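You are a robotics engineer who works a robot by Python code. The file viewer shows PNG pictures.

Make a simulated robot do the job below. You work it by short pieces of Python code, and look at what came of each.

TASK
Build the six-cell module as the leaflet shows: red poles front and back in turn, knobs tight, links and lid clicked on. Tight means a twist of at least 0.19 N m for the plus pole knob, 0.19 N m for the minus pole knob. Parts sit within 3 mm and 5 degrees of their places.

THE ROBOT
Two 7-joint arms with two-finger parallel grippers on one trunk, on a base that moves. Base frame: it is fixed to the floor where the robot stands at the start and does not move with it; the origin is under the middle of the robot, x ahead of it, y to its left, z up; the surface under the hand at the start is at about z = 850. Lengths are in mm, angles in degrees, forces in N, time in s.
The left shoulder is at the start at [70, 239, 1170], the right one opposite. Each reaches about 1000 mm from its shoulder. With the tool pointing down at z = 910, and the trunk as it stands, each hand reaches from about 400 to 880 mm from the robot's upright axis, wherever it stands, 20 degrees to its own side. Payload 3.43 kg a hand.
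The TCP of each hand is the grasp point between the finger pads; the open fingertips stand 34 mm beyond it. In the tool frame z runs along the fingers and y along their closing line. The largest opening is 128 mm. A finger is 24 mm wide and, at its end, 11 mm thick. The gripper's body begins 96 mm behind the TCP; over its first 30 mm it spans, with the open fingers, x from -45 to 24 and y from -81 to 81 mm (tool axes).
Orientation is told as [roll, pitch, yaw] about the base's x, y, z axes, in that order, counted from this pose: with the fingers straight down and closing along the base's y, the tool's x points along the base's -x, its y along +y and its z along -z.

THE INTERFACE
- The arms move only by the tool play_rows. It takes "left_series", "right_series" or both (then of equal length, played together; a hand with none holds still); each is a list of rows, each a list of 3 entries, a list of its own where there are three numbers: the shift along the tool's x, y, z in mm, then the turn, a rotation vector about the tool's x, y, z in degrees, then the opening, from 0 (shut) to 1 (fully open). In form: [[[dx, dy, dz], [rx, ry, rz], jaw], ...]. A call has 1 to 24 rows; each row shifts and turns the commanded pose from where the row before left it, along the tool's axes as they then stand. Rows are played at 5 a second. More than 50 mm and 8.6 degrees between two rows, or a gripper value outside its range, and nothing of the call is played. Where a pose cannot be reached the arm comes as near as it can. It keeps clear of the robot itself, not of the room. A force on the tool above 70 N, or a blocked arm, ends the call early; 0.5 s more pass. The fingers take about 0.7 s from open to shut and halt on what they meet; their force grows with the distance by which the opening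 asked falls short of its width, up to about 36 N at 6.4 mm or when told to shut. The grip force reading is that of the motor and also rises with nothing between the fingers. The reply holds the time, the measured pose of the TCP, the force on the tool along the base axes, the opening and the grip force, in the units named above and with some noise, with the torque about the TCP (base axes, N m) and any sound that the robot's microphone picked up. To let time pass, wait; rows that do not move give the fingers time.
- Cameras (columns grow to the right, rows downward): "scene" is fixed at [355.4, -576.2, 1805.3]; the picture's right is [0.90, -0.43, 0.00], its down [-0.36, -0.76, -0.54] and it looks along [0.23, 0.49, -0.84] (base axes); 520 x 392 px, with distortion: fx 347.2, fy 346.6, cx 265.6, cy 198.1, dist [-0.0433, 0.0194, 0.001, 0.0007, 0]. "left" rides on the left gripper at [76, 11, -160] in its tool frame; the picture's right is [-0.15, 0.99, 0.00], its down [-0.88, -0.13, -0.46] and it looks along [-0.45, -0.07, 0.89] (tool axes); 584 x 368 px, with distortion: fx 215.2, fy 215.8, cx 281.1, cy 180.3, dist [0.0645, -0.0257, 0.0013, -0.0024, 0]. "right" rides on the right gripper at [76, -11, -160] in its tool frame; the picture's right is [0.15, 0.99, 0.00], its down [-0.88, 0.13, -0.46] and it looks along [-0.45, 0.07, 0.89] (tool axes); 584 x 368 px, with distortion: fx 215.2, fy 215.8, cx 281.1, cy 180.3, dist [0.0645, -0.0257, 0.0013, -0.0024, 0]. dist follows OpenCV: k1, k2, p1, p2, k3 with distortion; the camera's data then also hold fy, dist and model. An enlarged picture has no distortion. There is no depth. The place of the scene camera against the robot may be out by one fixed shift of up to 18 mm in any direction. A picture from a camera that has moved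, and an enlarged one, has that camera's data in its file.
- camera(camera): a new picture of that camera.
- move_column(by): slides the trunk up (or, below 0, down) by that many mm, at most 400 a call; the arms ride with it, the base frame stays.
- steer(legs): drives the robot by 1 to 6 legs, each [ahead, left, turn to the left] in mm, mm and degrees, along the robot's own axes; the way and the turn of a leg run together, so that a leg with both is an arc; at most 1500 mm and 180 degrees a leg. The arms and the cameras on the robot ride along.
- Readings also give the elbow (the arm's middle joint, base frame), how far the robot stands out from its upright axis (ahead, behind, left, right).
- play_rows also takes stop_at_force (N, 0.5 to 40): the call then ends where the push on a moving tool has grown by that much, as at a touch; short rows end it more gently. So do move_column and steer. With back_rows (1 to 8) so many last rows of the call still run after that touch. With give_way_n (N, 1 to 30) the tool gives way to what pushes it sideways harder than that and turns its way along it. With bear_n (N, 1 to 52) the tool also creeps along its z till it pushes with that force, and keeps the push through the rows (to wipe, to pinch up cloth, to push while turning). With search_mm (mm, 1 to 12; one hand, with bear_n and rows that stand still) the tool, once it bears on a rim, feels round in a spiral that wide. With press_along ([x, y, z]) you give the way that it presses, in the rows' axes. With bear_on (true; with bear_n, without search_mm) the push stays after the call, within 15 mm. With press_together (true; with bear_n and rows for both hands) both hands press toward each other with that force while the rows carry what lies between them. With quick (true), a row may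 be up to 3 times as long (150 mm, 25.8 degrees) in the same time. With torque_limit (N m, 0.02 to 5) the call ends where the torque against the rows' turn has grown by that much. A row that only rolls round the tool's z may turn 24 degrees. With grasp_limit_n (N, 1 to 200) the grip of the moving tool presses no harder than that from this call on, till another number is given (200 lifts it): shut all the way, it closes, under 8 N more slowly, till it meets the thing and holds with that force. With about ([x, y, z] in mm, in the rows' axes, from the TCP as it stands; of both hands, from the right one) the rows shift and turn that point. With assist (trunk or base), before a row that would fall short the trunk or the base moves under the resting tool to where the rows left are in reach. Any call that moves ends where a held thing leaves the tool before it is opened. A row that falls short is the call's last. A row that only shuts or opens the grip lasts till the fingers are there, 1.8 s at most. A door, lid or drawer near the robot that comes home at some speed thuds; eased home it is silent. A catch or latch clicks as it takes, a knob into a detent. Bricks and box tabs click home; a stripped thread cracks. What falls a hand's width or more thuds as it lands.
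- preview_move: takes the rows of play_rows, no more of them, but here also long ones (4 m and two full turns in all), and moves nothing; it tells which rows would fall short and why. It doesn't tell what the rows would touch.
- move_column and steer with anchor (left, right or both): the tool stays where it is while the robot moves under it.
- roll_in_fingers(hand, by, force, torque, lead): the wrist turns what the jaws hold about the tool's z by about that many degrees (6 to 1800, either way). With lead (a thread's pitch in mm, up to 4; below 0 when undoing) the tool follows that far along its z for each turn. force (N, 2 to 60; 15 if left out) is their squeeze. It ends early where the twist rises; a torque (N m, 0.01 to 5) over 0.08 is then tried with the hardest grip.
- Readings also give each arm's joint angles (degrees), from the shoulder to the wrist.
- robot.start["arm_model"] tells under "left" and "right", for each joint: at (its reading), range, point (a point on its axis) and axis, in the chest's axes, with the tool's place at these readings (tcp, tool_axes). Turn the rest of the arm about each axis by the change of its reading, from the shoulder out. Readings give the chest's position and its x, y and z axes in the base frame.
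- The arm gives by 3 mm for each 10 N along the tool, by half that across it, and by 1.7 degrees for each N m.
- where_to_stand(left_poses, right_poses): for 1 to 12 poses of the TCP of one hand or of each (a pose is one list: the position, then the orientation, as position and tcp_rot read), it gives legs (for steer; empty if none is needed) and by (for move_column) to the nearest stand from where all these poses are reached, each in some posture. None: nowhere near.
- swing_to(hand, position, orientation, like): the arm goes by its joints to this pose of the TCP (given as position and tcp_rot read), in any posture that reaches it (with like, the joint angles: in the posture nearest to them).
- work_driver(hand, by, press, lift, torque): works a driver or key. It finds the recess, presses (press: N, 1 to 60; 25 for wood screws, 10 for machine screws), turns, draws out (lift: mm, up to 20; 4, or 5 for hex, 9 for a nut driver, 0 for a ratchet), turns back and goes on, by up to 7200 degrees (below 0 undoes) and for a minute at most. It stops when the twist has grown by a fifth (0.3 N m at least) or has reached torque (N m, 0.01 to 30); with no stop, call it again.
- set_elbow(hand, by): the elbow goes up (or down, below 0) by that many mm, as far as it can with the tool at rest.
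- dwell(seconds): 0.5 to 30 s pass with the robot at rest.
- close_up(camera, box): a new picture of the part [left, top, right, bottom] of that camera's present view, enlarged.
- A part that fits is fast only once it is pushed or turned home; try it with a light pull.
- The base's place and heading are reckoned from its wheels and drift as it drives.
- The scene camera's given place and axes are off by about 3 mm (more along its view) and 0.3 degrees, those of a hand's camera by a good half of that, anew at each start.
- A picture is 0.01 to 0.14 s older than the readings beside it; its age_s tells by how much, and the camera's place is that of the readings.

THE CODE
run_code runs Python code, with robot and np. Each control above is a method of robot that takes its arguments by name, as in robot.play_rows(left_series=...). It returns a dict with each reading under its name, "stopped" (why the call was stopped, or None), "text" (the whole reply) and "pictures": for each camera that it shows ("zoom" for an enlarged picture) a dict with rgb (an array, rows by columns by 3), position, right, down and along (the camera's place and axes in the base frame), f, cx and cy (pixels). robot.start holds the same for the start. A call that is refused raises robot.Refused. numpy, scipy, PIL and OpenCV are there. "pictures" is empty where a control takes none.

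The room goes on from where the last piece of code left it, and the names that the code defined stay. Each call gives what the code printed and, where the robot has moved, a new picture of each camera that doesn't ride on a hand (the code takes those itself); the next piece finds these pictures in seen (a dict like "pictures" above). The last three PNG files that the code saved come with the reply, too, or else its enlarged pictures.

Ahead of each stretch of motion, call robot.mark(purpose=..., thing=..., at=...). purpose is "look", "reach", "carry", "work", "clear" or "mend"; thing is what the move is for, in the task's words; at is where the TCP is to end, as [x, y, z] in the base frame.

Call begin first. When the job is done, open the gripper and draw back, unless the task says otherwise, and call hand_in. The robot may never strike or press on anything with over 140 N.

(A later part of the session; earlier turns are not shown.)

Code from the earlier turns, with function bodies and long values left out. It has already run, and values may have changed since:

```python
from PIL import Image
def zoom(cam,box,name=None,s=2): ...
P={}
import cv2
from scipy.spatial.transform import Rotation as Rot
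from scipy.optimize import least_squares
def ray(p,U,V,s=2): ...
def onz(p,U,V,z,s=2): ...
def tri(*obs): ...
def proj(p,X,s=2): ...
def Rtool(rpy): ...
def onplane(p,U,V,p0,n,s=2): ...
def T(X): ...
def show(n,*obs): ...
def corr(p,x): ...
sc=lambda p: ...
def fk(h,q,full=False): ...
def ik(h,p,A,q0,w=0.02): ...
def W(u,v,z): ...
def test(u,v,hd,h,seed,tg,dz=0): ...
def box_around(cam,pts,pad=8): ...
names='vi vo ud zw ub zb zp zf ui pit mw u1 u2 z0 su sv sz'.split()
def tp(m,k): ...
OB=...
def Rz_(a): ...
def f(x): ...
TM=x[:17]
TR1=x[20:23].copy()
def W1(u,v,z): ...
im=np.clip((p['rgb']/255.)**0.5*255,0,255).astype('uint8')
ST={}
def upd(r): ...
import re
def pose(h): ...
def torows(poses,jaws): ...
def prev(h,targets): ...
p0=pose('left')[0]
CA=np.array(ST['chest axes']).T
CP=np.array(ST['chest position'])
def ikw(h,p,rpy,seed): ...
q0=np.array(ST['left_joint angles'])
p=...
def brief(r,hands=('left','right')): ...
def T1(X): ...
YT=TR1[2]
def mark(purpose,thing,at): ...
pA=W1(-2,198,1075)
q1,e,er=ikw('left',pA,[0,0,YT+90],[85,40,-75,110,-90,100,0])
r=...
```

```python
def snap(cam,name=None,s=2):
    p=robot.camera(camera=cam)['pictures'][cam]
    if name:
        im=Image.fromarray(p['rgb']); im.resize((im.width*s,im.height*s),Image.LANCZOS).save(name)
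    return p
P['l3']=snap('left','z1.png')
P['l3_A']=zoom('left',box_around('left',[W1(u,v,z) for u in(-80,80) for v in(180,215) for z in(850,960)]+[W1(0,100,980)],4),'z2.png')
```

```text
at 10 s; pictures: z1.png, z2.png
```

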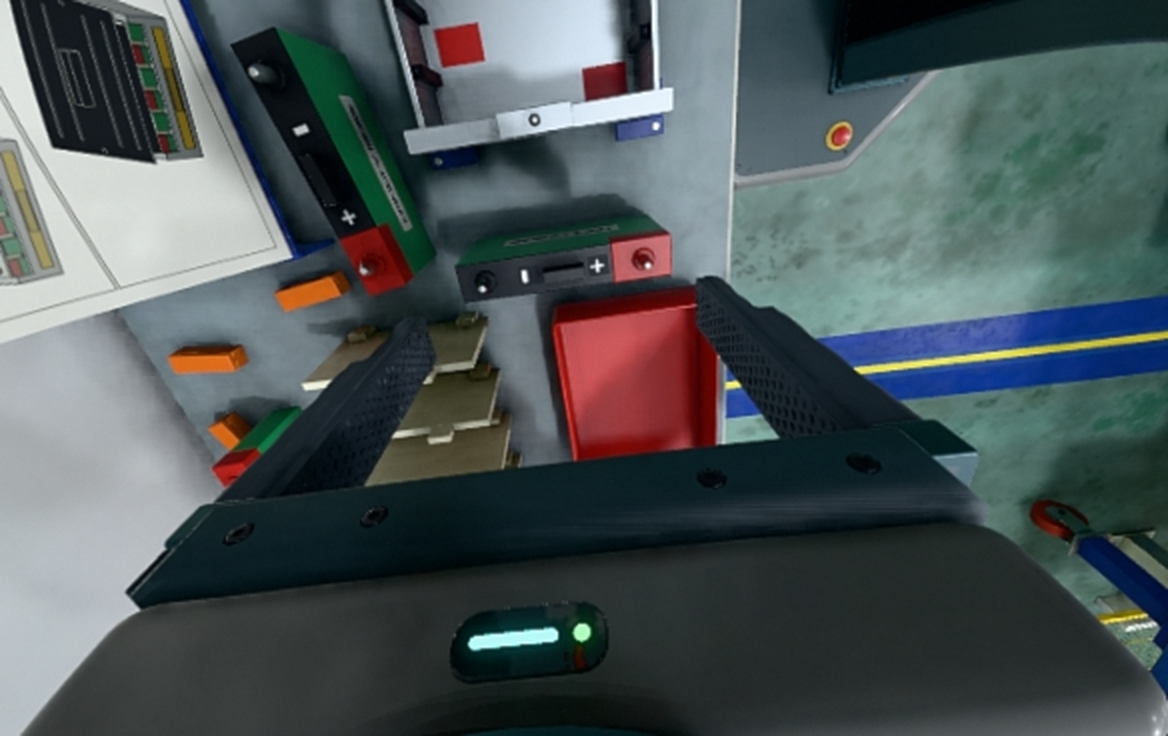

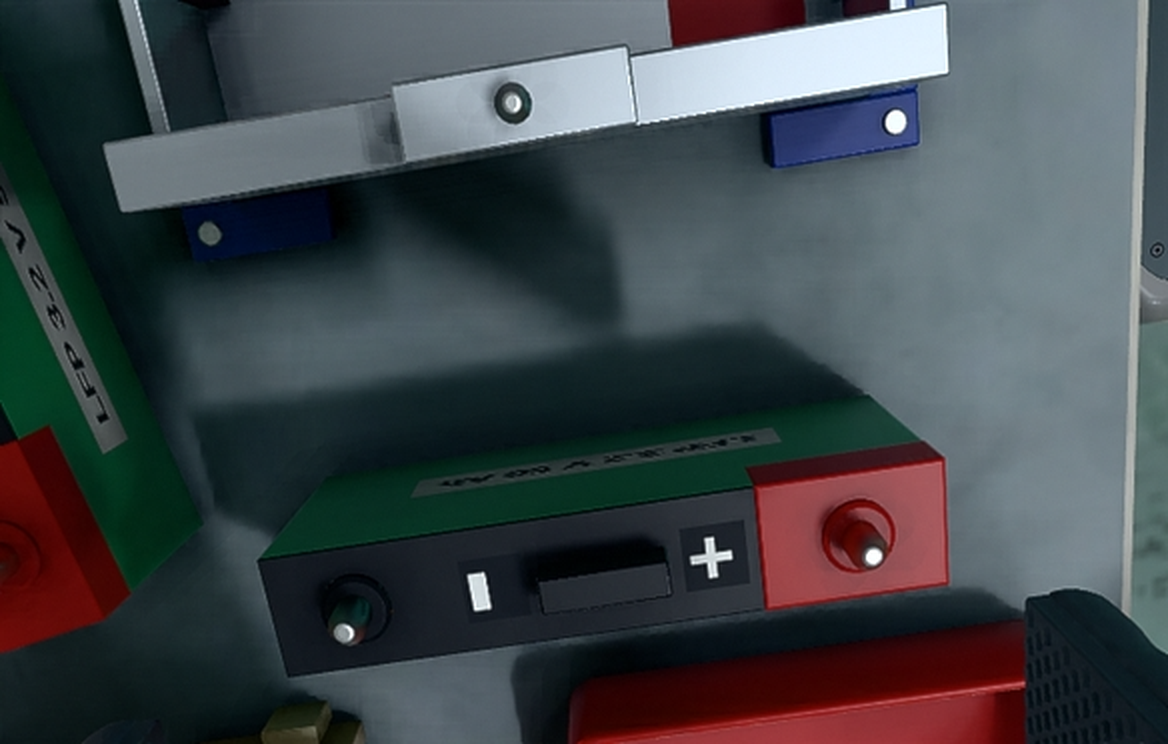

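```python
cn='hl hw H sd sh rl rw rh pl'.split();c0=np.array([74,13.5,89,55,17,14,4,12,25])
def cp(m,k):
    # cell frame: x from plus to minus, y left, z up from its bottom
    g=dict(zip(cn,m));t=k.split();sx=-1 if t[1]=='+' else 1
    sy=(1 if t[2]=='L' else -1) if len(t)>2 else 0
    if t[0]=='t':return np.array([sx*g['hl'],sy*g['hw'],g['H']])
    if t[0]=='b':return np.array([sx*g['hl'],sy*g['hw'],0])
    if t[0]=='s':return np.array([sx*g['sd'],0,g['H']+g['sh']])
    if t[0]=='r':return np.array([sx*g['rl'],sy*g['rw'],g['H']+g['rh']])
    if t[0]=='g':return np.array([sx*g['pl'],0,g['H']])
OBS=[]  # (pic,cam,epoch,obj,pts)
for k in OB: OBS.append((k,{'r':'right','l':'left','s':'scene'}[k[0]],0 if k in('r_tray','l_tray','s2_tray') else 1,'tray',OB[k]))
OBS+=[('r_A','right',0,'A',{'s +':(721,254),'s -':(603,640),'t + R':(632,166),'t + L':(747,153),'t - R':(495,668),'t - L':(592,660),'g +':(636,350),'g -':(585,523),'r + L':(672,400),'r + R':(643,404),'r - L':(646,497),'b + R':(424,89),'b + L':(517,80)}),
('l_A','left',0,'A',{'s +':(347,159),'s -':(636,615),'t + R':(296,105),'t + L':(388,54),'t - R':(666,681),'t - L':(749,645),'g +':(481,305),'g -':(604,504),'r + L':(493,342),'r + R':(468,355),'r - L':(560,452),'r - R':(538,463),'b - L':(843,585),'b + L':(582,106)}),
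('l2_tray','left',1,'A',{'s +':(582,123),'s -':(757,498),'t + R':(553,64),'t + L':(636,47),'t - L':(847,532),'g +':(678,243),'g -':(752,408),'b - L':(952,481),'b + L':(810,88)}),
('r2_tray','right',1,'A',{'s -':(1057,650),'g +':(1132,414),'g -':(1063,556),'t - R':(971,668),'b + R':(1008,200)}),
('l3_A','left',1,'A',{'s +':(874,555),'s -':(344,633),'t + R':(945,458),'t + L':(948,584),'t - R':(258,560),'t - L':(288,676),'g +':(711,557),'g -':(480,592),'r + R':(667,563),'r + L':(670,597),'r - R':(537,581),'r - L':(542,614),'b + R':(867,395),'b - R':(329,477)}),
('l3_A','left',1,'tray',{'s L f':(896,121),'s L b':(209,234),'p L':(512,102),'w L f o':(948,74),'w L f i':(946,4),'w L b o':(121,212),'w L b i':(104,144),'b L f o':(636,122),'b L f i':(627,46),'b L b o':(403,162),'b L b i':(392,87)}),
('s2_tray','scene',0,'A',{'s +':(165,108),'g +':(233,102),'g -':(326,49),'t + L':(122,136),'t + R':(151,171)})]
def camcorr(p,c):
    # c: shift and turn in the camera's own axes
    B=np.array([p['right'],p['down'],p['along']],float).T
    return corr(p,np.r_[B@c[:3],B@c[3:]])
def shotkey(k): return tuple(np.round(P[k]['position'],1))
def bundle(verbose=True):
    global TM,CM,CC,OP,ZT,DR
    shots=sorted({shotkey(o[0]) for o in OBS if o[1]!='scene'});objs=sorted({o[3] for o in OBS})
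    def unpack(x):
        i=0;d={}
        for n,l in [('tm',17),('cm',9),('zt',1),('dr',3),('left',6),('right',6),('scene',6)]+[(o,3) for o in objs]+[(s,6) for s in shots]:
            d[n]=x[i:i+l];i+=l
        return d
    def f(x,split=False):
        d=unpack(x);r=[];out=[]
        for k,cam,ep,ob,pts in OBS:
            p=camcorr(P[k],d[cam])
            if cam!='scene': p=corr(p,d[shotkey(k)])
            X=np.array([tp(d['tm'],n) if ob=='tray' else cp(d['cm'],n) for n in pts])
            o=d[ob];X=X@Rz_(o[2]).T+np.array([o[0],o[1],d['zt'][0]])
            if ep==0: X=(X-[500,0,0])@Rz_(d['dr'][2]).T+[500+d['dr'][0],d['dr'][1],0]
            e=(proj(p,X)-np.array(list(pts.values())));r+=list(e.ravel()/1.2);out.append((k,ob,e))
        if split:return out
        for c in('left','right'):r+=list(d[c][:3]/1.5)+list(d[c][3:]/0.18)
        r+=list(d['scene'][:3]/5)+list(d['scene'][3:]/0.3)
        for s in shots:r+=list(d[s][:3]/0.5)+list(d[s][3:]/0.07)
        r+=list(d['dr']/[3,3,0.4])
        return np.array(r)
    x=np.r_[TM,CM,ZT,DR,CC['left'],CC['right'],CC['scene'],np.concatenate([OP[o] for o in objs]),np.zeros(6*len(shots))]
    s=least_squares(f,x,loss='soft_l1',max_nfev=25);d=unpack(s.x)
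    TM,CM,ZT,DR=d['tm'],d['cm'],d['zt'][0],d['dr']
    for c in CC:CC[c]=d[c]
    for o in objs:OP[o]=d[o]
    if verbose:
        print({n:round(float(v),2) for n,v in zip(names,TM)});print({n:round(float(v),2) for n,v in zip(cn,CM)},'ZT',ZT,'DR',DR);print(CC);print({o:OP[o] for o in objs})
        for sh in shots:print(np.array(sh),d[sh])
        for k,ob,e in f(s.x,True):print(k,ob,round(e.std(),2),round(np.abs(e).max(),1),end=' | ')
CM=c0.copy();ZT=850.;DR=np.zeros(3);CC={'left':np.zeros(6),'right':np.zeros(6),'scene':np.zeros(6)};OP={'tray':TR1.copy(),'A':np.array([477,247,13.5])}
bundle()
```

```text
{'vi': 104.54, 'vo': 115.68, 'ud': 78.22, 'zw': 91.8, 'ub': 19.62, 'zb': 122.27, 'zp': 130.2, 'zf': 54.86, 'ui': 75.61, 'pit': 35.96, 'mw': 10.56, 'u1': 34.25, 'u2': 65.47, 'z0': 1.3, 'su': -85.41, 'sv': 122.66, 'sz': 4.19}
{'hl': 73.64, 'hw': 13.5, 'H': 87.26, 'sd': 54.92, 'sh': 17.61, 'rl': 13.53, 'rw': 3.62, 'rh': 12.23, 'pl': 24.9} ZT 851.1990783190189 DR [-0.61  1.82  0.09]
{'left': array([ 0.1 , -0.81,  1.56,  0.04,  0.11, -0.02]), 'right': array([ 0.94,  0.02, -1.7 ,  0.1 ,  0.01, -0.1 ]), 'scene': array([-3.44, -1.84, -2.97, -0.05,  0.13, -0.17])}
{'A': array([477.15, 248.16,  13.51]), 'tray': array([525.78,  54.62,  13.47])}
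[ 353.8 -115.1 1336.8] [ 0.    0.01  0.32 -0.02 -0.   -0.02]
[ 430.7  487.4 1293.6] [ 0.03  0.1  -0.22  0.01  0.02 -0.06]
[ 434.8  -87.3 1337.2] [-0.08  0.05 -0.16  0.01  0.02  0.04]
[ 482.   445.9 1293.8] [ 0.04 -0.07 -0.18  0.04  0.02  0.03]
[ 486.8  168.6 1234.8] [ 0.03 -0.11  0.25  0.04 -0.03  0.03]
r_tray tray 1.02 4.2 | l_tray tray 1.04 2.0 | r2_tray tray 1.18 6.2 | l2_tray tray 0.86 1.9 | s2_tray tray 0.9 2.3 | r_A A 2.23 8.5 | l_A A 2.44 8.9 | l2_tray A 2.43 7.4 | r2_tray A 2.47 6.6 | l3_A A 2.71 10.7 | l3_A tray 0.84 1.8 | s2_tray A 1.67 3.0 |
at 10 s; pictures: none, as the robot has not moved
```

```python
def cam_of(k): return {'r':'right','l':'left','s':'scene'}[k[0]]
def cc(p,cam): return camcorr(p,CC[cam])
def to1(p):
    # epoch-0 picture expressed in the present frame
    q=dict(p);R=Rz_(-DR[2]);q['position']=R@(np.array(p['position'])-[500+DR[0],DR[1],0])+[500,0,0]
    for k in('right','down','along'):q[k]=R@np.array(p[k])
    return q
allp={}
for k,cam,ep,ob,pts in OBS:
    if ob=='A' and cam!='scene':
        p=cc(P[k],cam);p=to1(p) if ep==0 else p
        for n,uv in pts.items():allp.setdefault(n,[]).append((p,*uv))
o=OP['A']
for n,ob in sorted(allp.items()):
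    if len(ob)>1:
        X,e=tri(*ob);print(n,Rz_(-o[2])@(X-[o[0],o[1],0]),e)
```

```text
b + L [-73.59  13.53 851.01] [0.19 0.27 0.4 ]
b + R [-73.43 -13.72 851.72] [0.3  0.38 0.11]
b - L [ 73.4   12.99 853.24] [0.26 0.26]
g + [-23.58  -0.23 938.96] [0.23 0.12 0.19 0.13 0.07]
g - [ 27.26  -0.23 939.03] [0.24 0.26 0.35 0.32 0.25]
r + L [-13.72   3.62 950.45] [0.31 0.24 0.2 ]
r + R [-13.68  -3.76 950.82] [0.1  0.26 0.23]
r - L [ 13.38   3.42 951.4 ] [0.27 0.08 0.32]
r - R [ 13.39  -3.76 950.52] [0.04 0.04]
s + [-55.26  -0.3  956.17] [0.09 0.25 0.36 0.28]
s - [ 54.52  -0.24 956.04] [0.35 0.04 0.04 0.29 0.11]
t + L [-73.98  13.21 938.85] [0.36 0.13 0.26 0.07]
t + R [-73.84 -13.73 938.62] [0.44 0.28 0.31 0.44]
t - L [ 73.32  13.43 937.87] [0.57 0.39 0.19 0.66]
t - R [ 73.38 -13.52 938.55] [0.3  0.23 0.75 0.54]
at 10 s; pictures: none, as the robot has not moved
```

```python
def cp(m,k):
    g=dict(zip(cn,m));t=k.split();sx=-1 if t[1]=='+' else 1
    sy=(1 if t[2]=='L' else -1) if len(t)>2 else 0
    if t[0]=='t':return np.array([sx*g['hl'],sy*g['hw'],g['H']+(0.2 if sx<0 else 0)])
    if t[0]=='b':return np.array([sx*g['hl'],sy*g['hw'],0])
    if t[0]=='s':return np.array([sx*g['sd'],0,g['H']+g['sh']])
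    if t[0]=='r':return np.array([sx*g['rl'],sy*g['rw'],g['H']+g['rh']])
    if t[0]=='g':return np.array([-23.3 if sx<0 else 27.55,0,g['H']+0.4])
bundle()
TR1=OP['tray'].copy();YT=TR1[2]
def scn(p): return to1(camcorr(p,CC['scene']))   # p: already passed through sc()
s3=scn(sc(P['s_lid']));Fm=onz(s3,677,558,956.1);Fp=onz(s3,933,442,956.1);print('\nF',T1(Fp),T1(Fm),np.linalg.norm(Fp-Fm))
s2=scn(sc(P['s_DE']));Em=onz(s2,808,135,956.1);Ep=onz(s2,589,334,956.1);print('E',T1(Ep),T1(Em),np.linalg.norm(Ep-Em));print('D+',T1(onz(s2,290,494,956.1)),T1(onz(to1(cc(P['r_D'],'right')),261,286,956.1)))
sl=scn(sc(P['s_left']));print('post L',[T1(onz(sl,*uv,851)) for uv in[(443,65),(468,86),(491,80)]])
sr=scn(P['s_rt']);print('corner R',T1(onz(sr,685,189,851)),T1(onz(sr,152,710,851)))
for uv in [(622,128),(648,163),(760,0),(803,0)]: print(T1(onplane(sr,*uv,W1(375,0,0),Rz_(YT)[:,0])))
def plan(h,wps,vmax=45,wmax=8,blend=40,acc=15,n=None,jaw0=None):
    """wps: list of (xyz, rpy, opening mm); gives rows on a rounded path with eased ends"""
    p0,R0=pose(h);o0=np.array(ST[h+'_tcp_rot'],float)
    j0=JAW[h] if jaw0 is None else jaw0
    K=[np.r_[p0,o0,j0]]
    for p,o,j in wps:
        o=np.array(o,float);o[2]=K[-1][5]+(o[2]-K[-1][5]+180)%360-180 if not np.isnan(o[2]) else K[-1][5]
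        K.append(np.r_[p,o,K[-1][6] if j is None else j])
    K=np.array(K);D=[K[0]]
    for i in range(1,len(K)-1):
        a,b,c=K[i-1],K[i],K[i+1];la,lc=np.linalg.norm((b-a)[:3]),np.linalg.norm((c-b)[:3])
        bl=blend[i-1] if np.iterable(blend) else blend
        fa=min(bl/max(la,1e-6),0.5 if i>1 else 0.9);fc=min(bl/max(lc,1e-6),0.5 if i<len(K)-2 else 0.9)
        s,e=b+(a-b)*fa,b+(c-b)*fc
        D+=[D[-1]+(s-D[-1])*t for t in np.linspace(0,1,60)[1:]]
        D+=[(1-t)**2*s+2*t*(1-t)*b+t*t*e for t in np.linspace(0,1,60)[1:]]
    D+=[D[-1]+(K[-1]-D[-1])*t for t in np.linspace(0,1,60)[1:]]
    D=np.array(D);d=np.diff(D,axis=0)
    c=np.maximum(np.linalg.norm(d[:,:3],axis=1)/vmax,np.linalg.norm(d[:,3:6],axis=1)/wmax)+1e-9
    s=np.r_[0,np.cumsum(c)];Ls=s[-1];a=acc/vmax
    def prof(N):
        k=np.arange(N);return np.minimum(1,a*np.minimum(k+1,N-k))
    N=1
    while prof(N).sum()<Ls:N+=1
    if n:N=max(N,n)
    w=prof(N);ss=np.r_[0,np.cumsum(w)]/w.sum()*Ls
    Q=np.array([np.interp(ss,s,D[:,i]) for i in range(7)]).T
    rows=torows([(q[:3],Rtool(q[3:6])) for q in Q],Q[1:,6]/128.)
    return rows,Q
JAW={'left':128.,'right':128.}
def play(L=None,R=None,**kw):
    hs={h:x for h,x in(('left',L),('right',R)) if x is not None}
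    N=max(len(x) for x in hs.values())
    hs={h:x+[[[0,0,0],[0,0,0],x[-1][2]]]*(N-len(x)) for h,x in hs.items()}
    for i in range(0,N,24):
        r=robot.play_rows(**{h+'_series':x[i:i+24] for h,x in hs.items()},**kw)
        for h,x in hs.items():JAW[h]=x[min(i+23,N-1)][2]*128
        if r['stopped'] or i+24>=N: brief(r,list(hs));break
        upd(r)
    return r
def pv(L=None,R=None):
    for h,x in(('left',L),('right',R)):
        if x is not None:
            print(h,len(x),'rows:',robot.preview_move(**{h+'_series':x[:24]})['text'])
```

```text
{'vi': 104.56, 'vo': 115.7, 'ud': 78.24, 'zw': 91.86, 'ub': 19.63, 'zb': 122.34, 'zp': 130.27, 'zf': 54.96, 'ui': 75.54, 'pit': 35.97, 'mw': 10.56, 'u1': 34.26, 'u2': 65.51, 'z0': 1.33, 'su': -85.42, 'sv': 122.69, 'sz': 4.21}
{'hl': 73.58, 'hw': 13.48, 'H': 87.27, 'sd': 54.92, 'sh': 17.58, 'rl': 13.51, 'rw': 3.61, 'rh': 12.22, 'pl': 24.9} ZT 850.9768243950481 DR [-0.57  1.79  0.07]
{'left': array([ 0.15, -0.85,  1.59,  0.05,  0.12, -0.04]), 'right': array([ 0.9 ,  0.09, -1.61,  0.12,  0.01, -0.1 ]), 'scene': array([-3.81, -1.66, -3.45, -0.05,  0.16, -0.11])}
{'A': array([476.87, 248.02,  13.53]), 'tray': array([525.77,  54.54,  13.48])}
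[ 353.8 -115.1 1336.8] [ 0.    0.    0.35 -0.02 -0.01 -0.01]
[ 430.7  487.4 1293.6] [ 0.03  0.09 -0.14  0.01  0.03 -0.07]
[ 434.8  -87.3 1337.2] [-0.08  0.06 -0.19  0.01  0.02  0.03]
[ 482.   445.9 1293.8] [ 0.04 -0.06 -0.16  0.03  0.02  0.03]
[ 486.8  168.6 1234.8] [ 0.03 -0.11  0.15  0.04 -0.03  0.04]
r_tray tray 1.02 4.2 | l_tray tray 1.0 2.0 | r2_tray tray 1.17 6.1 | l2_tray tray 0.86 1.8 | s2_tray tray 0.84 2.2 | r_A A 1.01 2.3 | l_A A 1.18 3.4 | l2_tray A 0.97 2.2 | r2_tray A 0.82 1.5 | l3_A A 1.12 2.6 | l3_A tray 0.82 1.6 | s2_tray A 0.86 1.9 | 
F [ 316.81 -539.08  956.1 ] [ 211.37 -510.5   956.1 ] 109.25232465104291
E [   1.3  -506.92  956.1 ] [ 111.43 -506.82  956.1 ] 110.13478923175094
D+ [-111.53 -481.9   956.1 ] [-111.48 -481.94  956.1 ]
post L [array([390.62, 549.8 , 851.  ]), array([390.67, 523.54, 851.  ]), array([405.16, 519.4 , 851.  ])]
corner R [ 402.74 -586.28  851.  ] [-152.29 -586.44  851.  ]
[ 375.   -527.12  895.77]
[ 375.   -556.18  883.59]
[ 375.   -536.26 1083.42]
[ 375.   -553.68 1104.8 ]
at 10 s; pictures: none, as the robot has not moved
```

```python
ZG=938.4+34+1.5
o=OP['A'];gA=np.array([o[0],o[1],ZG])
Lr,Q=plan('left',[(gA+[0,0,35],[0,0,o[2]+90],46),(gA,[0,0,o[2]+90],44)],vmax=20,acc=6)
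cF=(Fp+Fm)/2;yF=np.degrees(np.arctan2(*(Fp-Fm)[1::-1]));print(cF,yF)
hF=np.array([cF[0],cF[1],1050])
Rr,Q=plan('right',[(hF+[-40,25,45],[0,0,yF-80],60),(hF,[0,0,yF-90],46)],blend=60)
pv(Lr,Rr)
mark('reach','cell',gA)
play(Lr,Rr)
P['l4']=zoom('left',box_around('left',[W1(u,v,z) for u in(-80,80) for v in(180,215) for z in(850,960)],4),'z1.png')
def cellbox(cam,c,yaw,z0=851,pad=4): return box_around(cam,[np.array([c[0],c[1],0])+Rz_(yaw)@[a,b,0]+[0,0,z0+z] for a in(-78,78) for b in(-16,16) for z in(0,108)],pad)
P['r_F']=zoom('right',cellbox('right',cF,yF),'z2.png')
```

```text
[ 904.95 -394.22  956.1 ] -1.6804815973089022
left 8 rows: every row is in reach
right 16 rows: every row is in reach
t 14.5 stopped: None
  left uvz [ -2.76 199.4  974.7 ] rot [-0.1, 0.0, 103.5] F [0.0, -0.3, 2.0] M [-0.04, 0.01, -0.02] w 44.0 g 0.1 q [88.7, 46.4, -80.7, 128.2, -85.9, 97.1, -7.9]
  right uvz [ 262.5  -524.81 1051.9 ] rot [0.2, 0.0, -91.4] F [-0.1, -0.2, -0.2] M [0.02, -0.02, -0.03] w 46.1 g 0.0 q [102.3, 42.3, -95.5, 45.1, -85.6, 98.0, -72.7]
  | left joints allow a turn about the tool's z of: [160.0, -180.0]
  | right joints allow a turn about the tool's z of: [240.0, -90.0]
at 15 s; pictures: scene, z1.png, z2.png
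```

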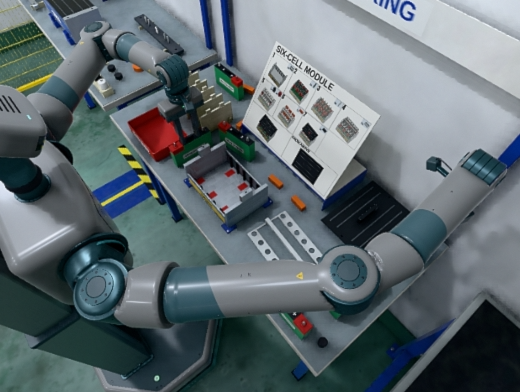

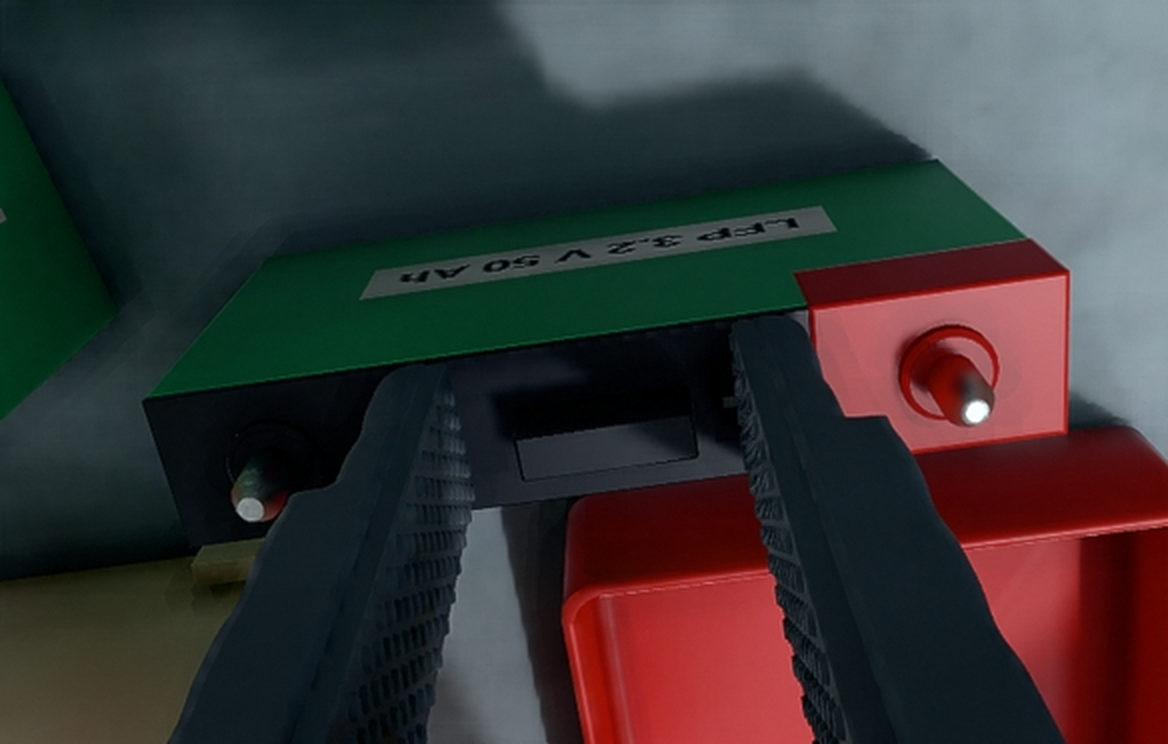

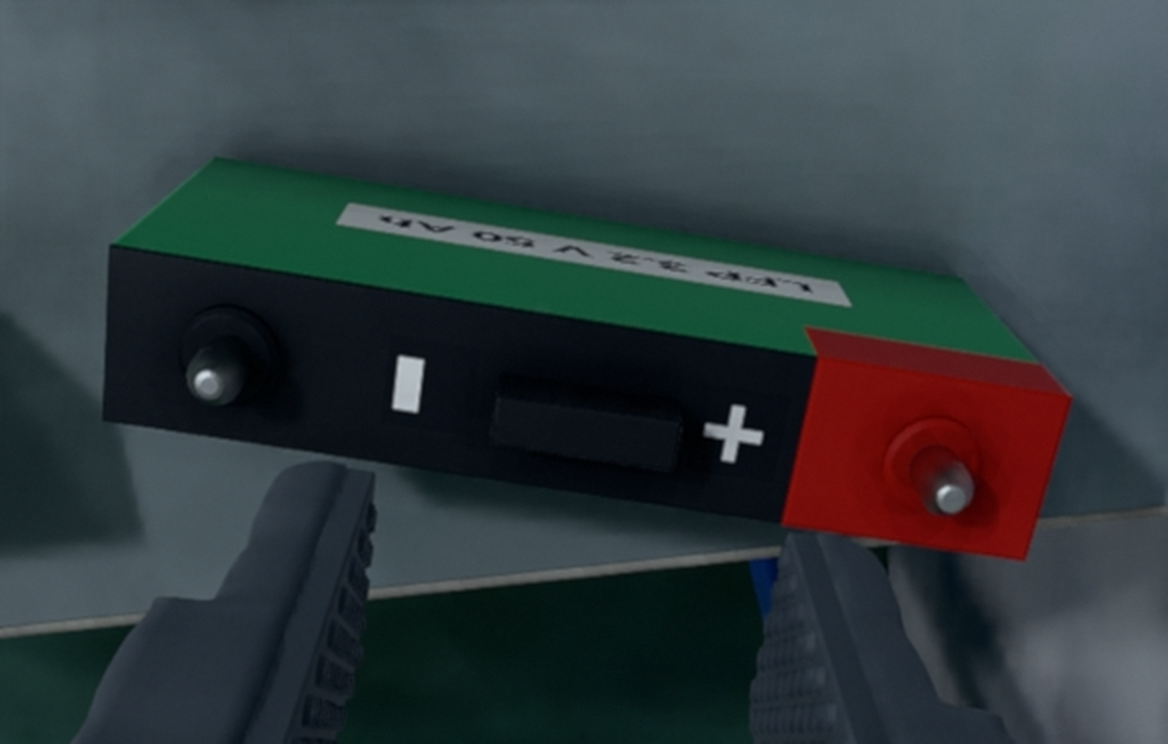

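```python
def fitobj(p,cam,X,uv,x0,sig=(50,50,1.0,0.15,0.15,20)):
    """pose [x,y,z,rx,ry,yaw] of model points X in the base frame"""
    p=cc(p,cam) if cam!='scene' else scn(p);X=np.array(X,float);uv=np.array(uv,float);x0=np.array(x0,float)
    def f(x):
        R=Rot.from_euler('xyz',x[3:],degrees=True).as_matrix()
        return np.r_[(proj(p,X@R.T+x[:3])-uv).ravel()/1.3,(x-x0)/np.array(sig)]
    s=least_squares(f,x0,loss='soft_l1');e=f(s.x)[:-6]*1.3
    print('   fit rms %.1f max %.1f'%(e.std(),np.abs(e).max()),end=' ')
    return s.x
def fitcell(p,cam,pts,x0,**kw): return fitobj(p,cam,[cp(CM,n) for n in pts],list(pts.values()),x0,**kw)
def rel(h,x,pt=(0,0,0)):
    p,R=pose(h);Ro=Rot.from_euler('xyz',x[3:],degrees=True).as_matrix();return R.T@(x[:3]+Ro@np.array(pt,float)-p)
xA=fitcell(P['l4'],'left',{'s +':(976,411),'s -':(250,508),'t + R':(1068,272),'t + L':(1068,433),'t - R':(143,401),'r + R':(693,416),'r + L':(696,456),'r - R':(514,440),'r - L':(522,480),'b + R':(936,159),'b - R':(263,259)},[*OP['A'][:2],ZT,0,0,OP['A'][2]])
print(xA,'top centre in tool',rel('left',xA,(0,0,CM[2])))
xF=fitcell(P['r_F'],'right',{'s +':(951,498),'s -':(206,383),'t + R':(1071,398),'t + L':(1025,560),'t - R':(111,245),'t - L':(105,419),'g +':(733,434),'g -':(408,384),'b + R':(961,279),'b - R':(216,157)},[*cF[:2],ZT,0,0,yF+180])
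print(xF,T1(xF[:3]),'top centre in tool',rel('right',xF,(0,0,CM[2])))
```

```text
fit rms 1.5 max 3.5 [476.64 247.57 850.81   0.07  -0.13  13.44] top centre in tool [ 0.33  0.28 36.62]
   fit rms 1.1 max 3.3 [ 906.44 -394.02  851.87    0.06    0.09  177.97] [ 265.58 -524.95  851.87] top centre in tool [  0.75   2.5  112.78]
at 15 s; pictures: none, as the robot has not moved
```

```python
p,R=pose('left');print(proj(cc(P['l4'],'left'),[p+R@[12,22,34],p+R@[12,-22,34],p+R@[-12,-22,34]]))
mark('reach','cell',p-[0,0,1])
play([[[0,0,1.0],[0,0,0],34/128],[[0,0,0],[0,0,0],0]])
p,R=pose('left')
mark('carry','cell',W1(0,90,976))
Lr,Q=plan('left',[(p+[0,0,30],ST['left_tcp_rot'],0)],vmax=15,acc=5)
play(Lr)
P['l5']=zoom('left',cellbox('left',OP['A'],OP['A'][2],z0=880),'z1.png')
```

```text
[[733.78 335.2 ]
 [454.77 374.48]
 [483.46 510.2 ]]
t 15.5 stopped: None
  left uvz [ -2.73 199.5  974.7 ] rot [-0.1, 0.0, 103.5] F [-1.5, 0.5, 5.4] M [-0.01, -0.06, 0.02] w 27.8 g 36.2 q [88.7, 46.4, -80.7, 128.0, -85.9, 97.1, -8.0]
  | left joints allow a turn about the tool's z of: [160.0, -180.0]
t 17.0 stopped: None
  left uvz [  -1.4  199.9 1002.8] rot [0.0, 0.0, 103.5] F [-0.7, -0.9, -8.4] M [0.01, -0.03, 0.0] w 27.8 g 35.8 q [91.3, 46.1, -78.8, 127.4, -82.1, 99.0, -7.7]
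  | left joints allow a turn about the tool's z of: [160.0, -180.0]
at 17 s; pictures: scene, z1.png
```

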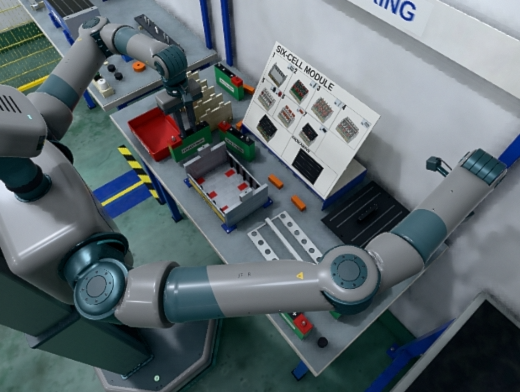

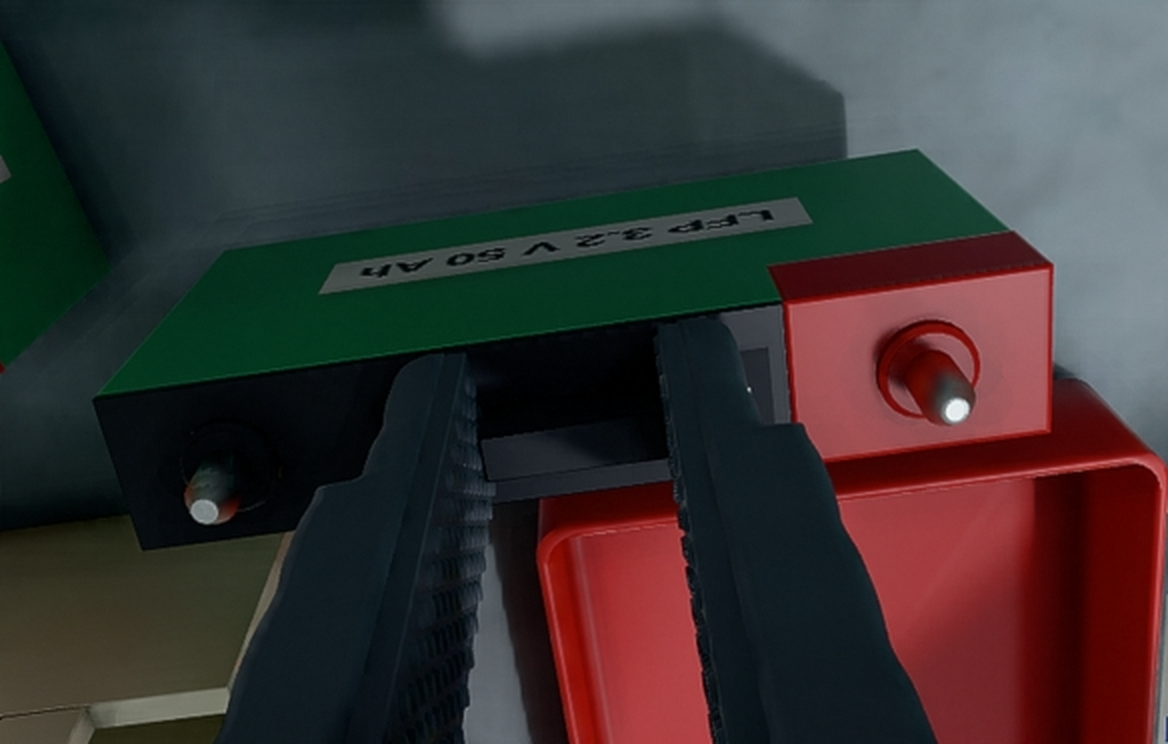

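```python
ZG=975.8
oL=[0,0,YT+90]
Lr,Q=plan('left',[(W1(-1,199,1122),oL,0),(W1(0,85.5,1122),oL,0),(W1(0,85.5,1044),oL,0)],vmax=28,acc=8,blend=[55,22])
print(np.array([T1(q[:3]) for q in Q]));pv(Lr)
play(Lr)
P['l6']=zoom('left',box_around('left',[W1(u,v,z) for u in(-85,85) for v in(10,115) for z in(850,1010)],2),'z1.png')
```

```text
[[  -1.4   199.9  1002.8 ]
 [  -1.38  199.84 1010.52]
 [  -1.32  199.73 1025.97]
 [  -1.25  199.55 1049.13]
 [  -1.15  198.93 1076.15]
 [  -0.99  190.72 1101.63]
 [  -0.76  169.79 1117.97]
 [  -0.51  143.21 1122.  ]
 [  -0.27  116.18 1122.  ]
 [  -0.05   90.66 1116.15]
 [  -0.     85.5  1090.34]
 [  -0.     85.5  1067.17]
 [  -0.     85.5  1051.72]
 [  -0.     85.5  1044.  ]]
left 13 rows: every row is in reach
t 20.1 stopped: None
  left uvz [  -2.11   84.18 1044.7 ] rot [-0.1, 0.0, 103.5] F [-0.6, 0.8, -7.6] M [-0.01, -0.03, -0.02] w 27.8 g 35.9 q [102.5, 29.8, -86.0, 121.0, -75.7, 93.1, 2.3]
  | left joints allow a turn about the tool's z of: [170.0, -200.0]
at 20 s; pictures: scene, z1.png
```

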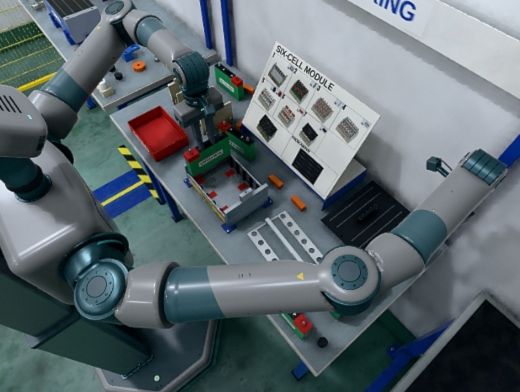

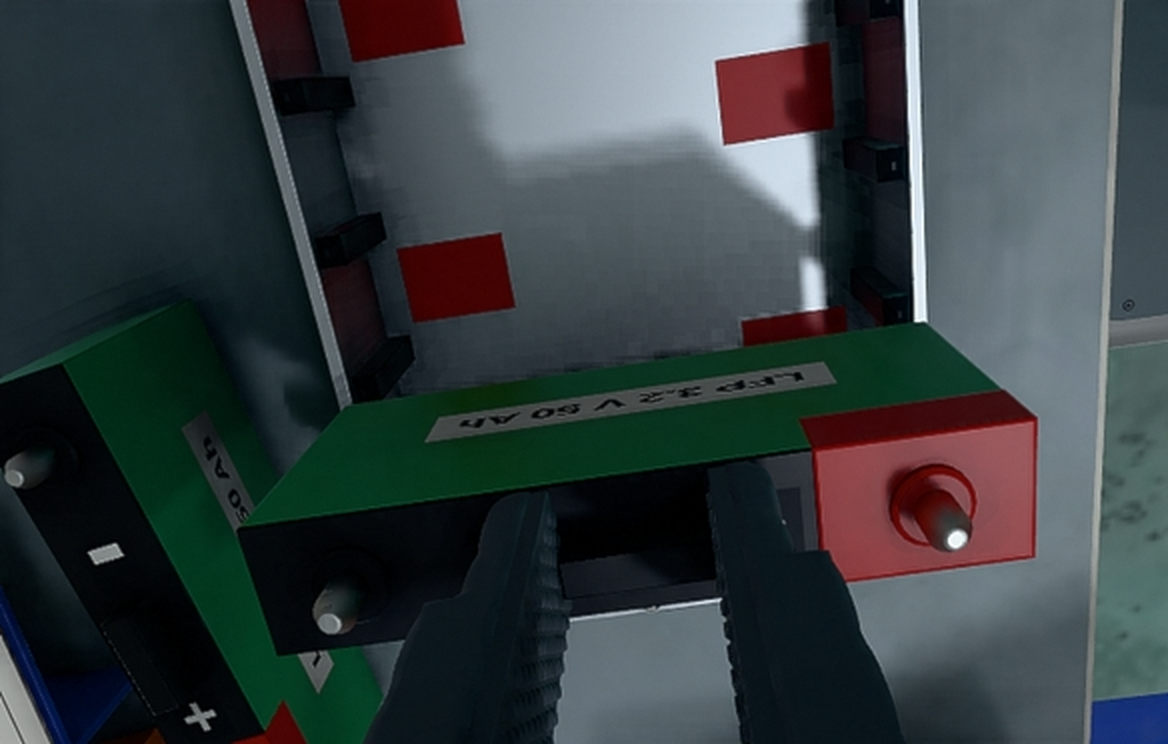

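```python
def fittray(p,cam,pts,sig=(5,5,1.0,0.12,0.12,0.25)): return fitobj(p,cam,[tp(TM,n) for n in pts],list(pts.values()),[TR1[0],TR1[1],ZT,0,0,TR1[2]],sig)
def M(x): return Rot.from_euler('xyz',x[3:],degrees=True).as_matrix()
def intray(xt,x,pt=(0,0,0)): return M(xt).T@(x[:3]+M(x)@np.array(pt,float)-xt[:3])
def cellguess(h,yawoff):
    p,R=pose(h);b=p+R@[0,0,124.];return [*b,0,0,ST[h+'_tcp_rot'][2]+yawoff]
def report(xt,x):
    print('\n tray seen at',T1(xt[:3]),xt[3:]);print(' bottom',intray(xt,x),'top',intray(xt,x,(0,0,CM[2])),'rpy',Rot.from_matrix(M(xt).T@M(x)).as_euler('xyz',degrees=True))
p=P['l6']
xt=fittray(p,'left',{'m 3 R i':(715,61),'m 3 R o':(829,42),'m 3 L i':(725,145),'m 3 L o':(833,127),'m 2 R o':(397,249),'m 2 R i':(500,233),'m 2 L i':(515,306),'m 2 L o':(415,322),'m 4 L i':(465,43),'m 4 L o':(354,62),'m 1 R i':(741,321),'m 1 R o':(845,306)})
xc=fitcell(p,'left',{'s +':(957,539),'s -':(329,623),'t + R':(1037,417),'t + L':(1035,557),'t - R':(236,529),'t - L':(277,654),'b + R':(924,322),'b - R':(346,406)},cellguess('left',-90),sig=(3,3,2,1,1,1))
report(xt,xc);print(rel('left',xc),rel('left',xc,(0,0,CM[2])))
```

```text
fit rms 1.0 max 1.7    fit rms 0.7 max 2.2 
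 tray seen at [  0.47  -0.22 850.62] [-0.01  0.   13.58]
 bottom [-0.95 84.87 70.46] top [ -1.01  84.48 157.72] rpy [ 0.25 -0.04 -0.12]
[ -0.48  -1.28 123.63] [-0.11 -1.37 36.37]
at 20 s; pictures: none, as the robot has not moved
```

```python
def relrows(h,steps,jaw=None):
    """steps: (du,dv,dz[,dyaw[,opening]]) in tray axes"""
    p,R=pose(h);rows=[];j=JAW[h] if jaw is None else jaw
    for s in steps:
        d=Rz_(YT)@np.array(s[:3],float);rv=np.array([0,0,s[3] if len(s)>3 else 0.])
        if len(s)>4:j=s[4]
        rows.append([[float(a) for a in R.T@d],[float(a) for a in R.T@rv],float(j/128)]);R=Rot.from_rotvec(np.radians(rv)).as_matrix()@R
    return rows
def seat(h,du,dv,dyaw,depth,f=7):
    st=[(du*.5,dv*.5,-2,dyaw*.5),(du*.5,dv*.5,-3,dyaw*.5)];left=depth-5-4
    n=int(np.ceil(left/5));st+=[(0,0,-left/n)]*n+[(0,0,-2)]*2+[(0,0,-1.3)]*4
    z0=ST[h+'_position'][2]
    r=play(**{h[0].upper():relrows(h,st)},stop_at_force=f);print('sank',z0-ST[h+'_position'][2],'of',depth);return r
mark('carry','cell',W1(0,90,976))
seat('left',1.0,5.0,0.1,69.2)
P['l7']=zoom('left',box_around('left',[W1(u,v,z) for u in(-85,85) for v in(20,120) for z in(850,960)],2),'z1.png')
```

```text
t 24.3 stopped: stopped in row 19 (left hand): the force on the tool changed by as much as was asked; the commanded pose now lies on the row's line, as far along as the tool got
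  left uvz [  0.69  88.96 980.1 ] rot [-0.2, 0.0, 103.5] F [-1.0, 0.9, -5.1] M [-0.01, -0.04, 0.01] w 27.8 g 35.9 q [96.3, 30.6, -89.8, 123.2, -83.9, 90.0, 2.8]
  | left joints allow a turn about the tool's z of: [170.0, -170.0]
  | stopped in row 19 (left hand): the force on the tool changed by as much as was asked; the commanded pose now lies on the row's line, as far along as the tool got
sank 64.60000000000002 of 69.2
at 24 s; pictures: scene, z1.png
```

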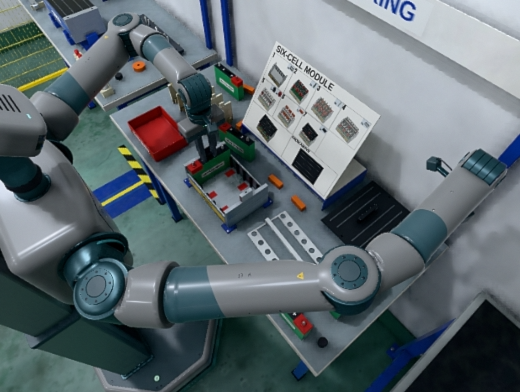

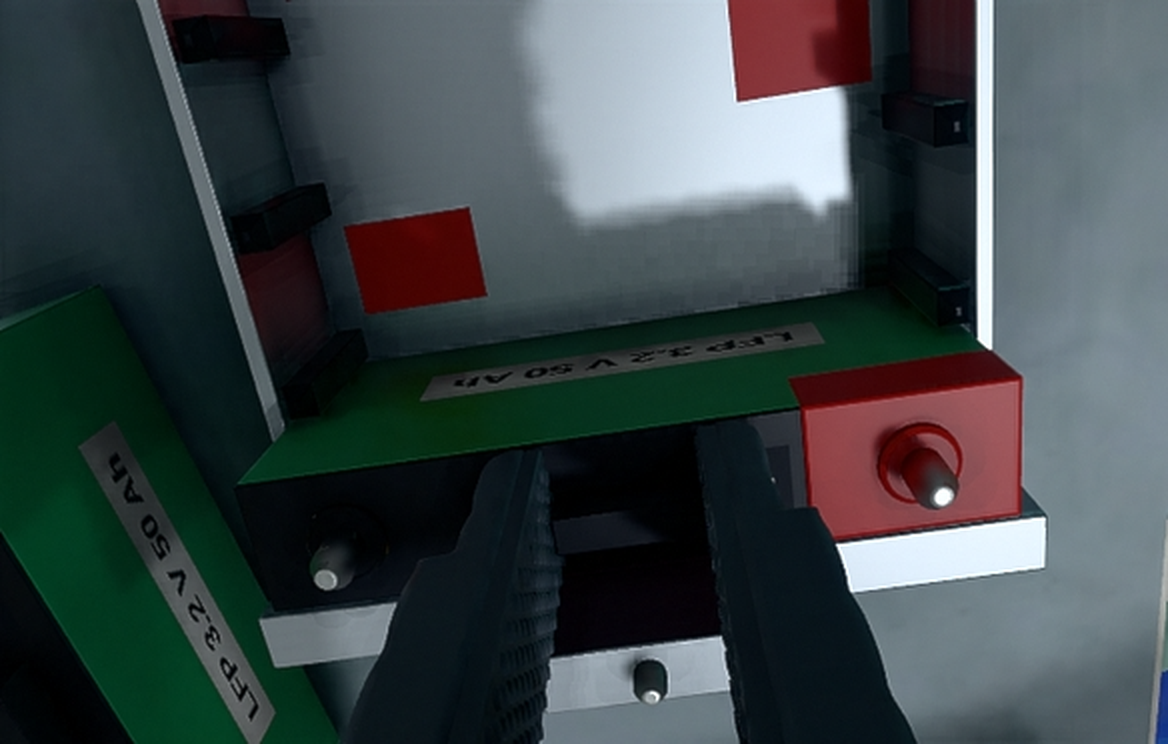

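```python
p=P['l7']
xt=fittray(p,'left',{'m 3 L i':(737,102),'m 3 L o':(872,82),'m 2 R o':(344,227),'m 2 R i':(469,207),'m 2 L i':(487,295),'m 2 L o':(366,314),'w L f i':(1045,516),'w L f o':(1045,567),'w L b i':(258,617),'w L b o':(275,667),'p L':(651,695)})
xc=fitcell(p,'left',{'s +':(942,495),'s -':(325,579),'t + R':(1022,377),'t + L':(1020,515),'t - R':(235,485),'t - L':(274,611)},cellguess('left',-90),sig=(3,3,2,.5,.5,1))
report(xt,xc);print(rel('left',xc),rel('left',xc,(0,0,CM[2])))
P['s3']=sc(zoom('scene',box_around('scene',[W1(u,v,z) for u in(-85,85) for v in(20,220) for z in(850,990)],2),'z1.png'))
zoom('left',box_around('left',[W1(u,v,z) for u in(30,85) for v in(60,90) for z in(850,900)],2),'z2.png');
```

```text
fit rms 1.2 max 2.2    fit rms 0.8 max 1.7 
 tray seen at [ -0.81  -0.24 848.88] [ 0.15 -0.08 13.32]
 bottom [ 0.41 89.46  5.47] top [ 0.79 89.49 92.73] rpy [-0.02  0.25  0.1 ]
[ -0.24   1.28 125.51] [-0.04  0.72 38.24]
at 24 s; pictures: z1.png, z2.png
```

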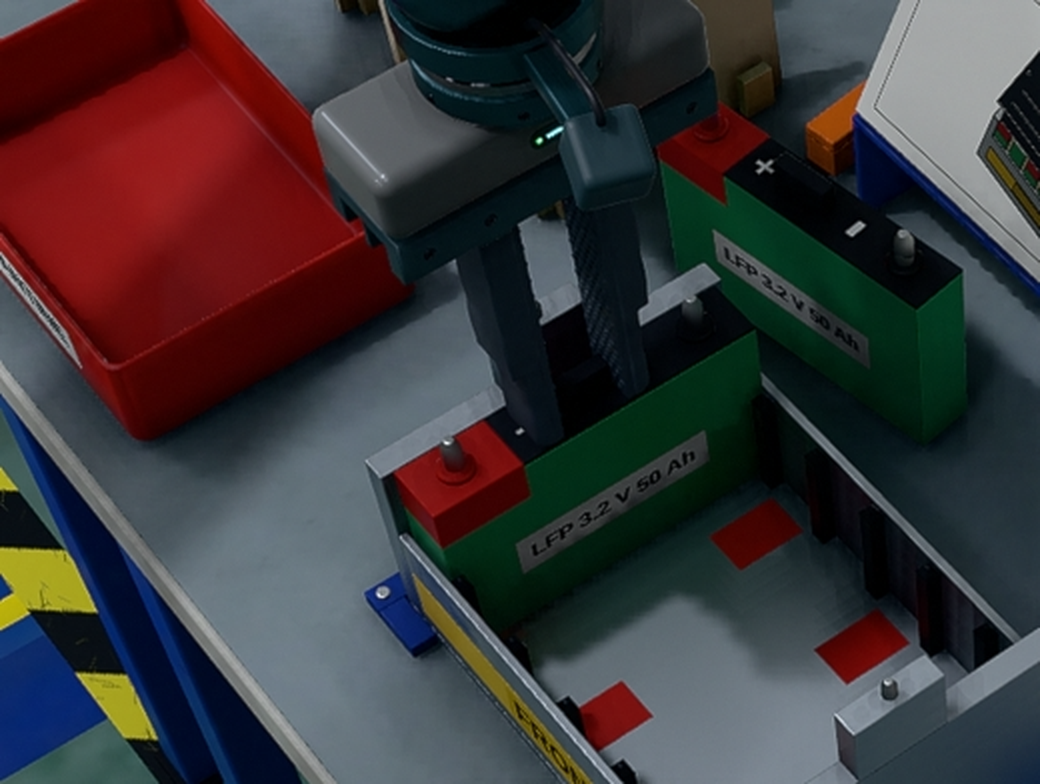

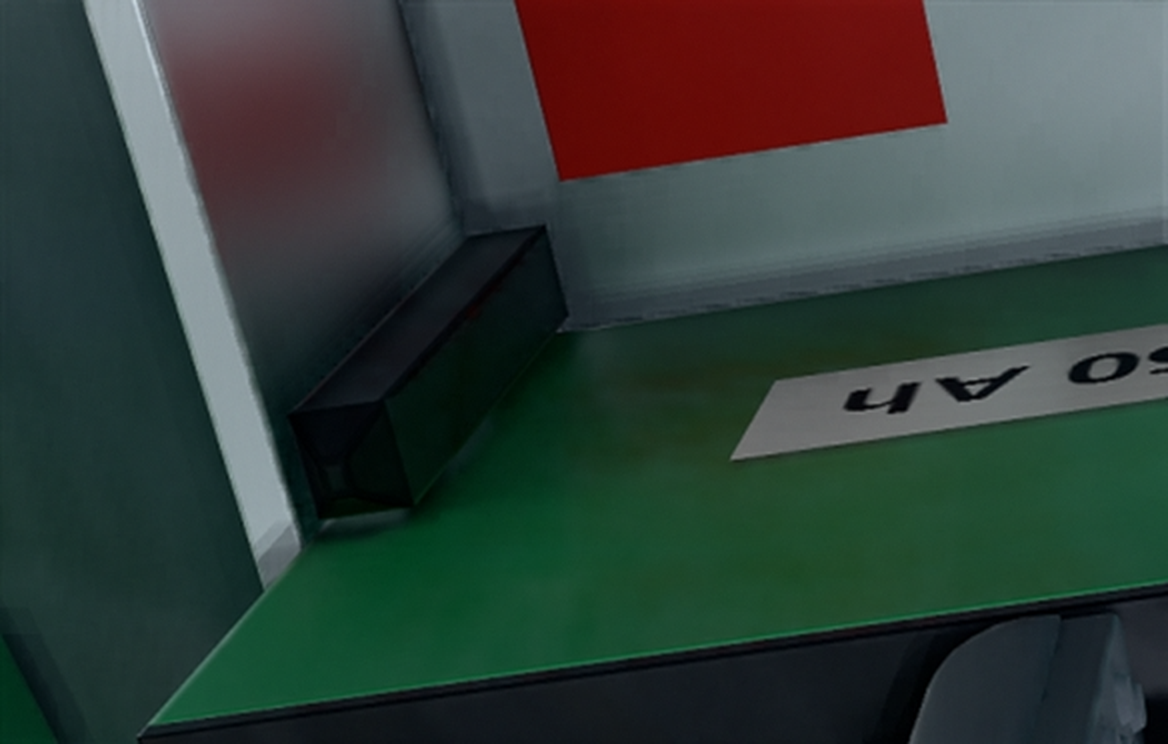

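```python
p=sc(zoom('scene',box_around('scene',[W1(u,v,z) for u in(0,85) for v in(40,100) for z in(850,950)],1)))
im=np.clip((p['rgb']/255.)**0.6*255,0,255).astype('uint8');im=np.array(Image.fromarray(im).resize((1040,784),Image.LANCZOS))
def draw(im,p,pts,col=(255,255,0),r=2,line=False):
    uv=proj(p,pts)
    for a in uv:cv2.circle(im,(int(round(a[0])),int(round(a[1]))),r,col,-1)
    if line:cv2.polylines(im,[np.round(uv).astype(np.int32)],False,col,1)
q=scn(p)
draw(im,q,[W1(u,76,ZT+1.3) for u in np.arange(-20,70,10)]+[W1(34.3,64.5,ZT+1.3),W1(65.5,64.5,ZT+1.3),W1(65.5,43.4,ZT+1.3),W1(34.3,43.4,ZT+1.3)])
draw(im,q,[W1(u,76,ZT+92.7) for u in np.arange(-6,80,10)]+[W1(78.2,104.5,ZT+91.9)],(0,255,255))
draw(im,q,[W1(u,76,ZT+5.5) for u in np.arange(-20,70,10)],(255,0,255))
Image.fromarray(im).save('z1.png')
```

```text
at 24 s; pictures: z1.png
```

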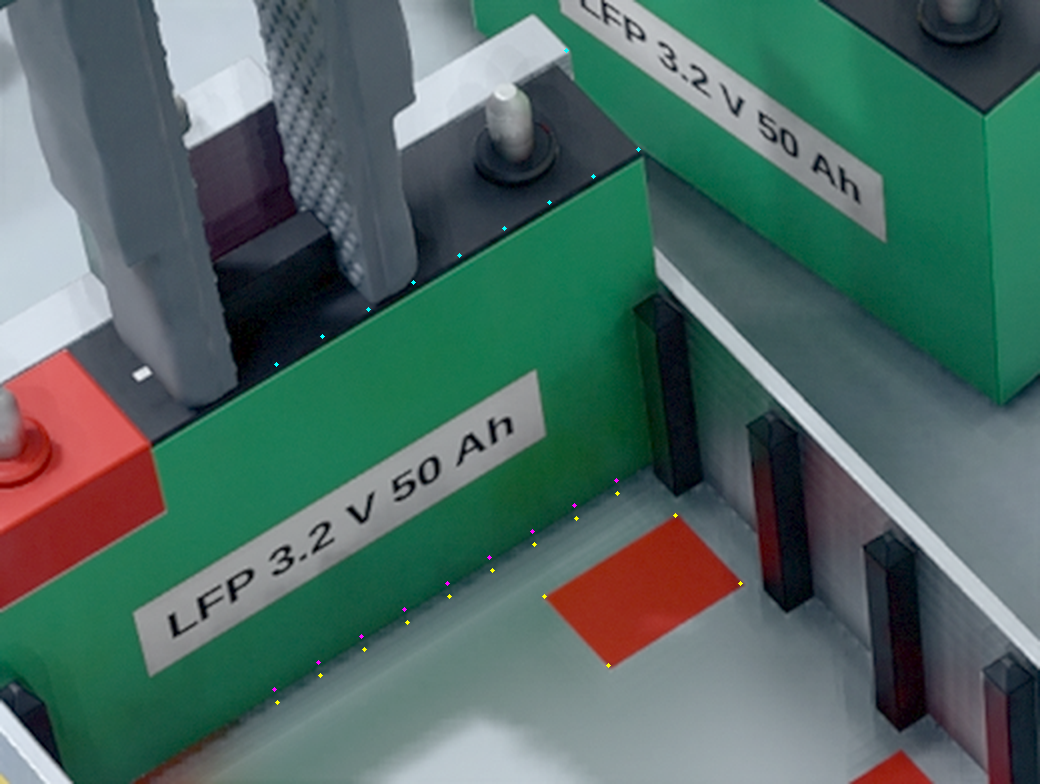

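```python
play(L=relrows('left',[(0,0,-1.2)]*3+[(0,0,0)]*2))
```

```text
t 25.4 stopped: None
  left uvz [  0.61  89.08 980.1 ] rot [-0.2, 0.1, 103.5] F [1.3, 0.6, 1.9] M [-0.04, -0.08, -0.03] w 27.9 g 36.2 q [96.2, 30.7, -89.7, 123.3, -84.0, 89.9, 2.8]
  | left joints allow a turn about the tool's z of: [170.0, -170.0]
at 25 s; pictures: scene
```

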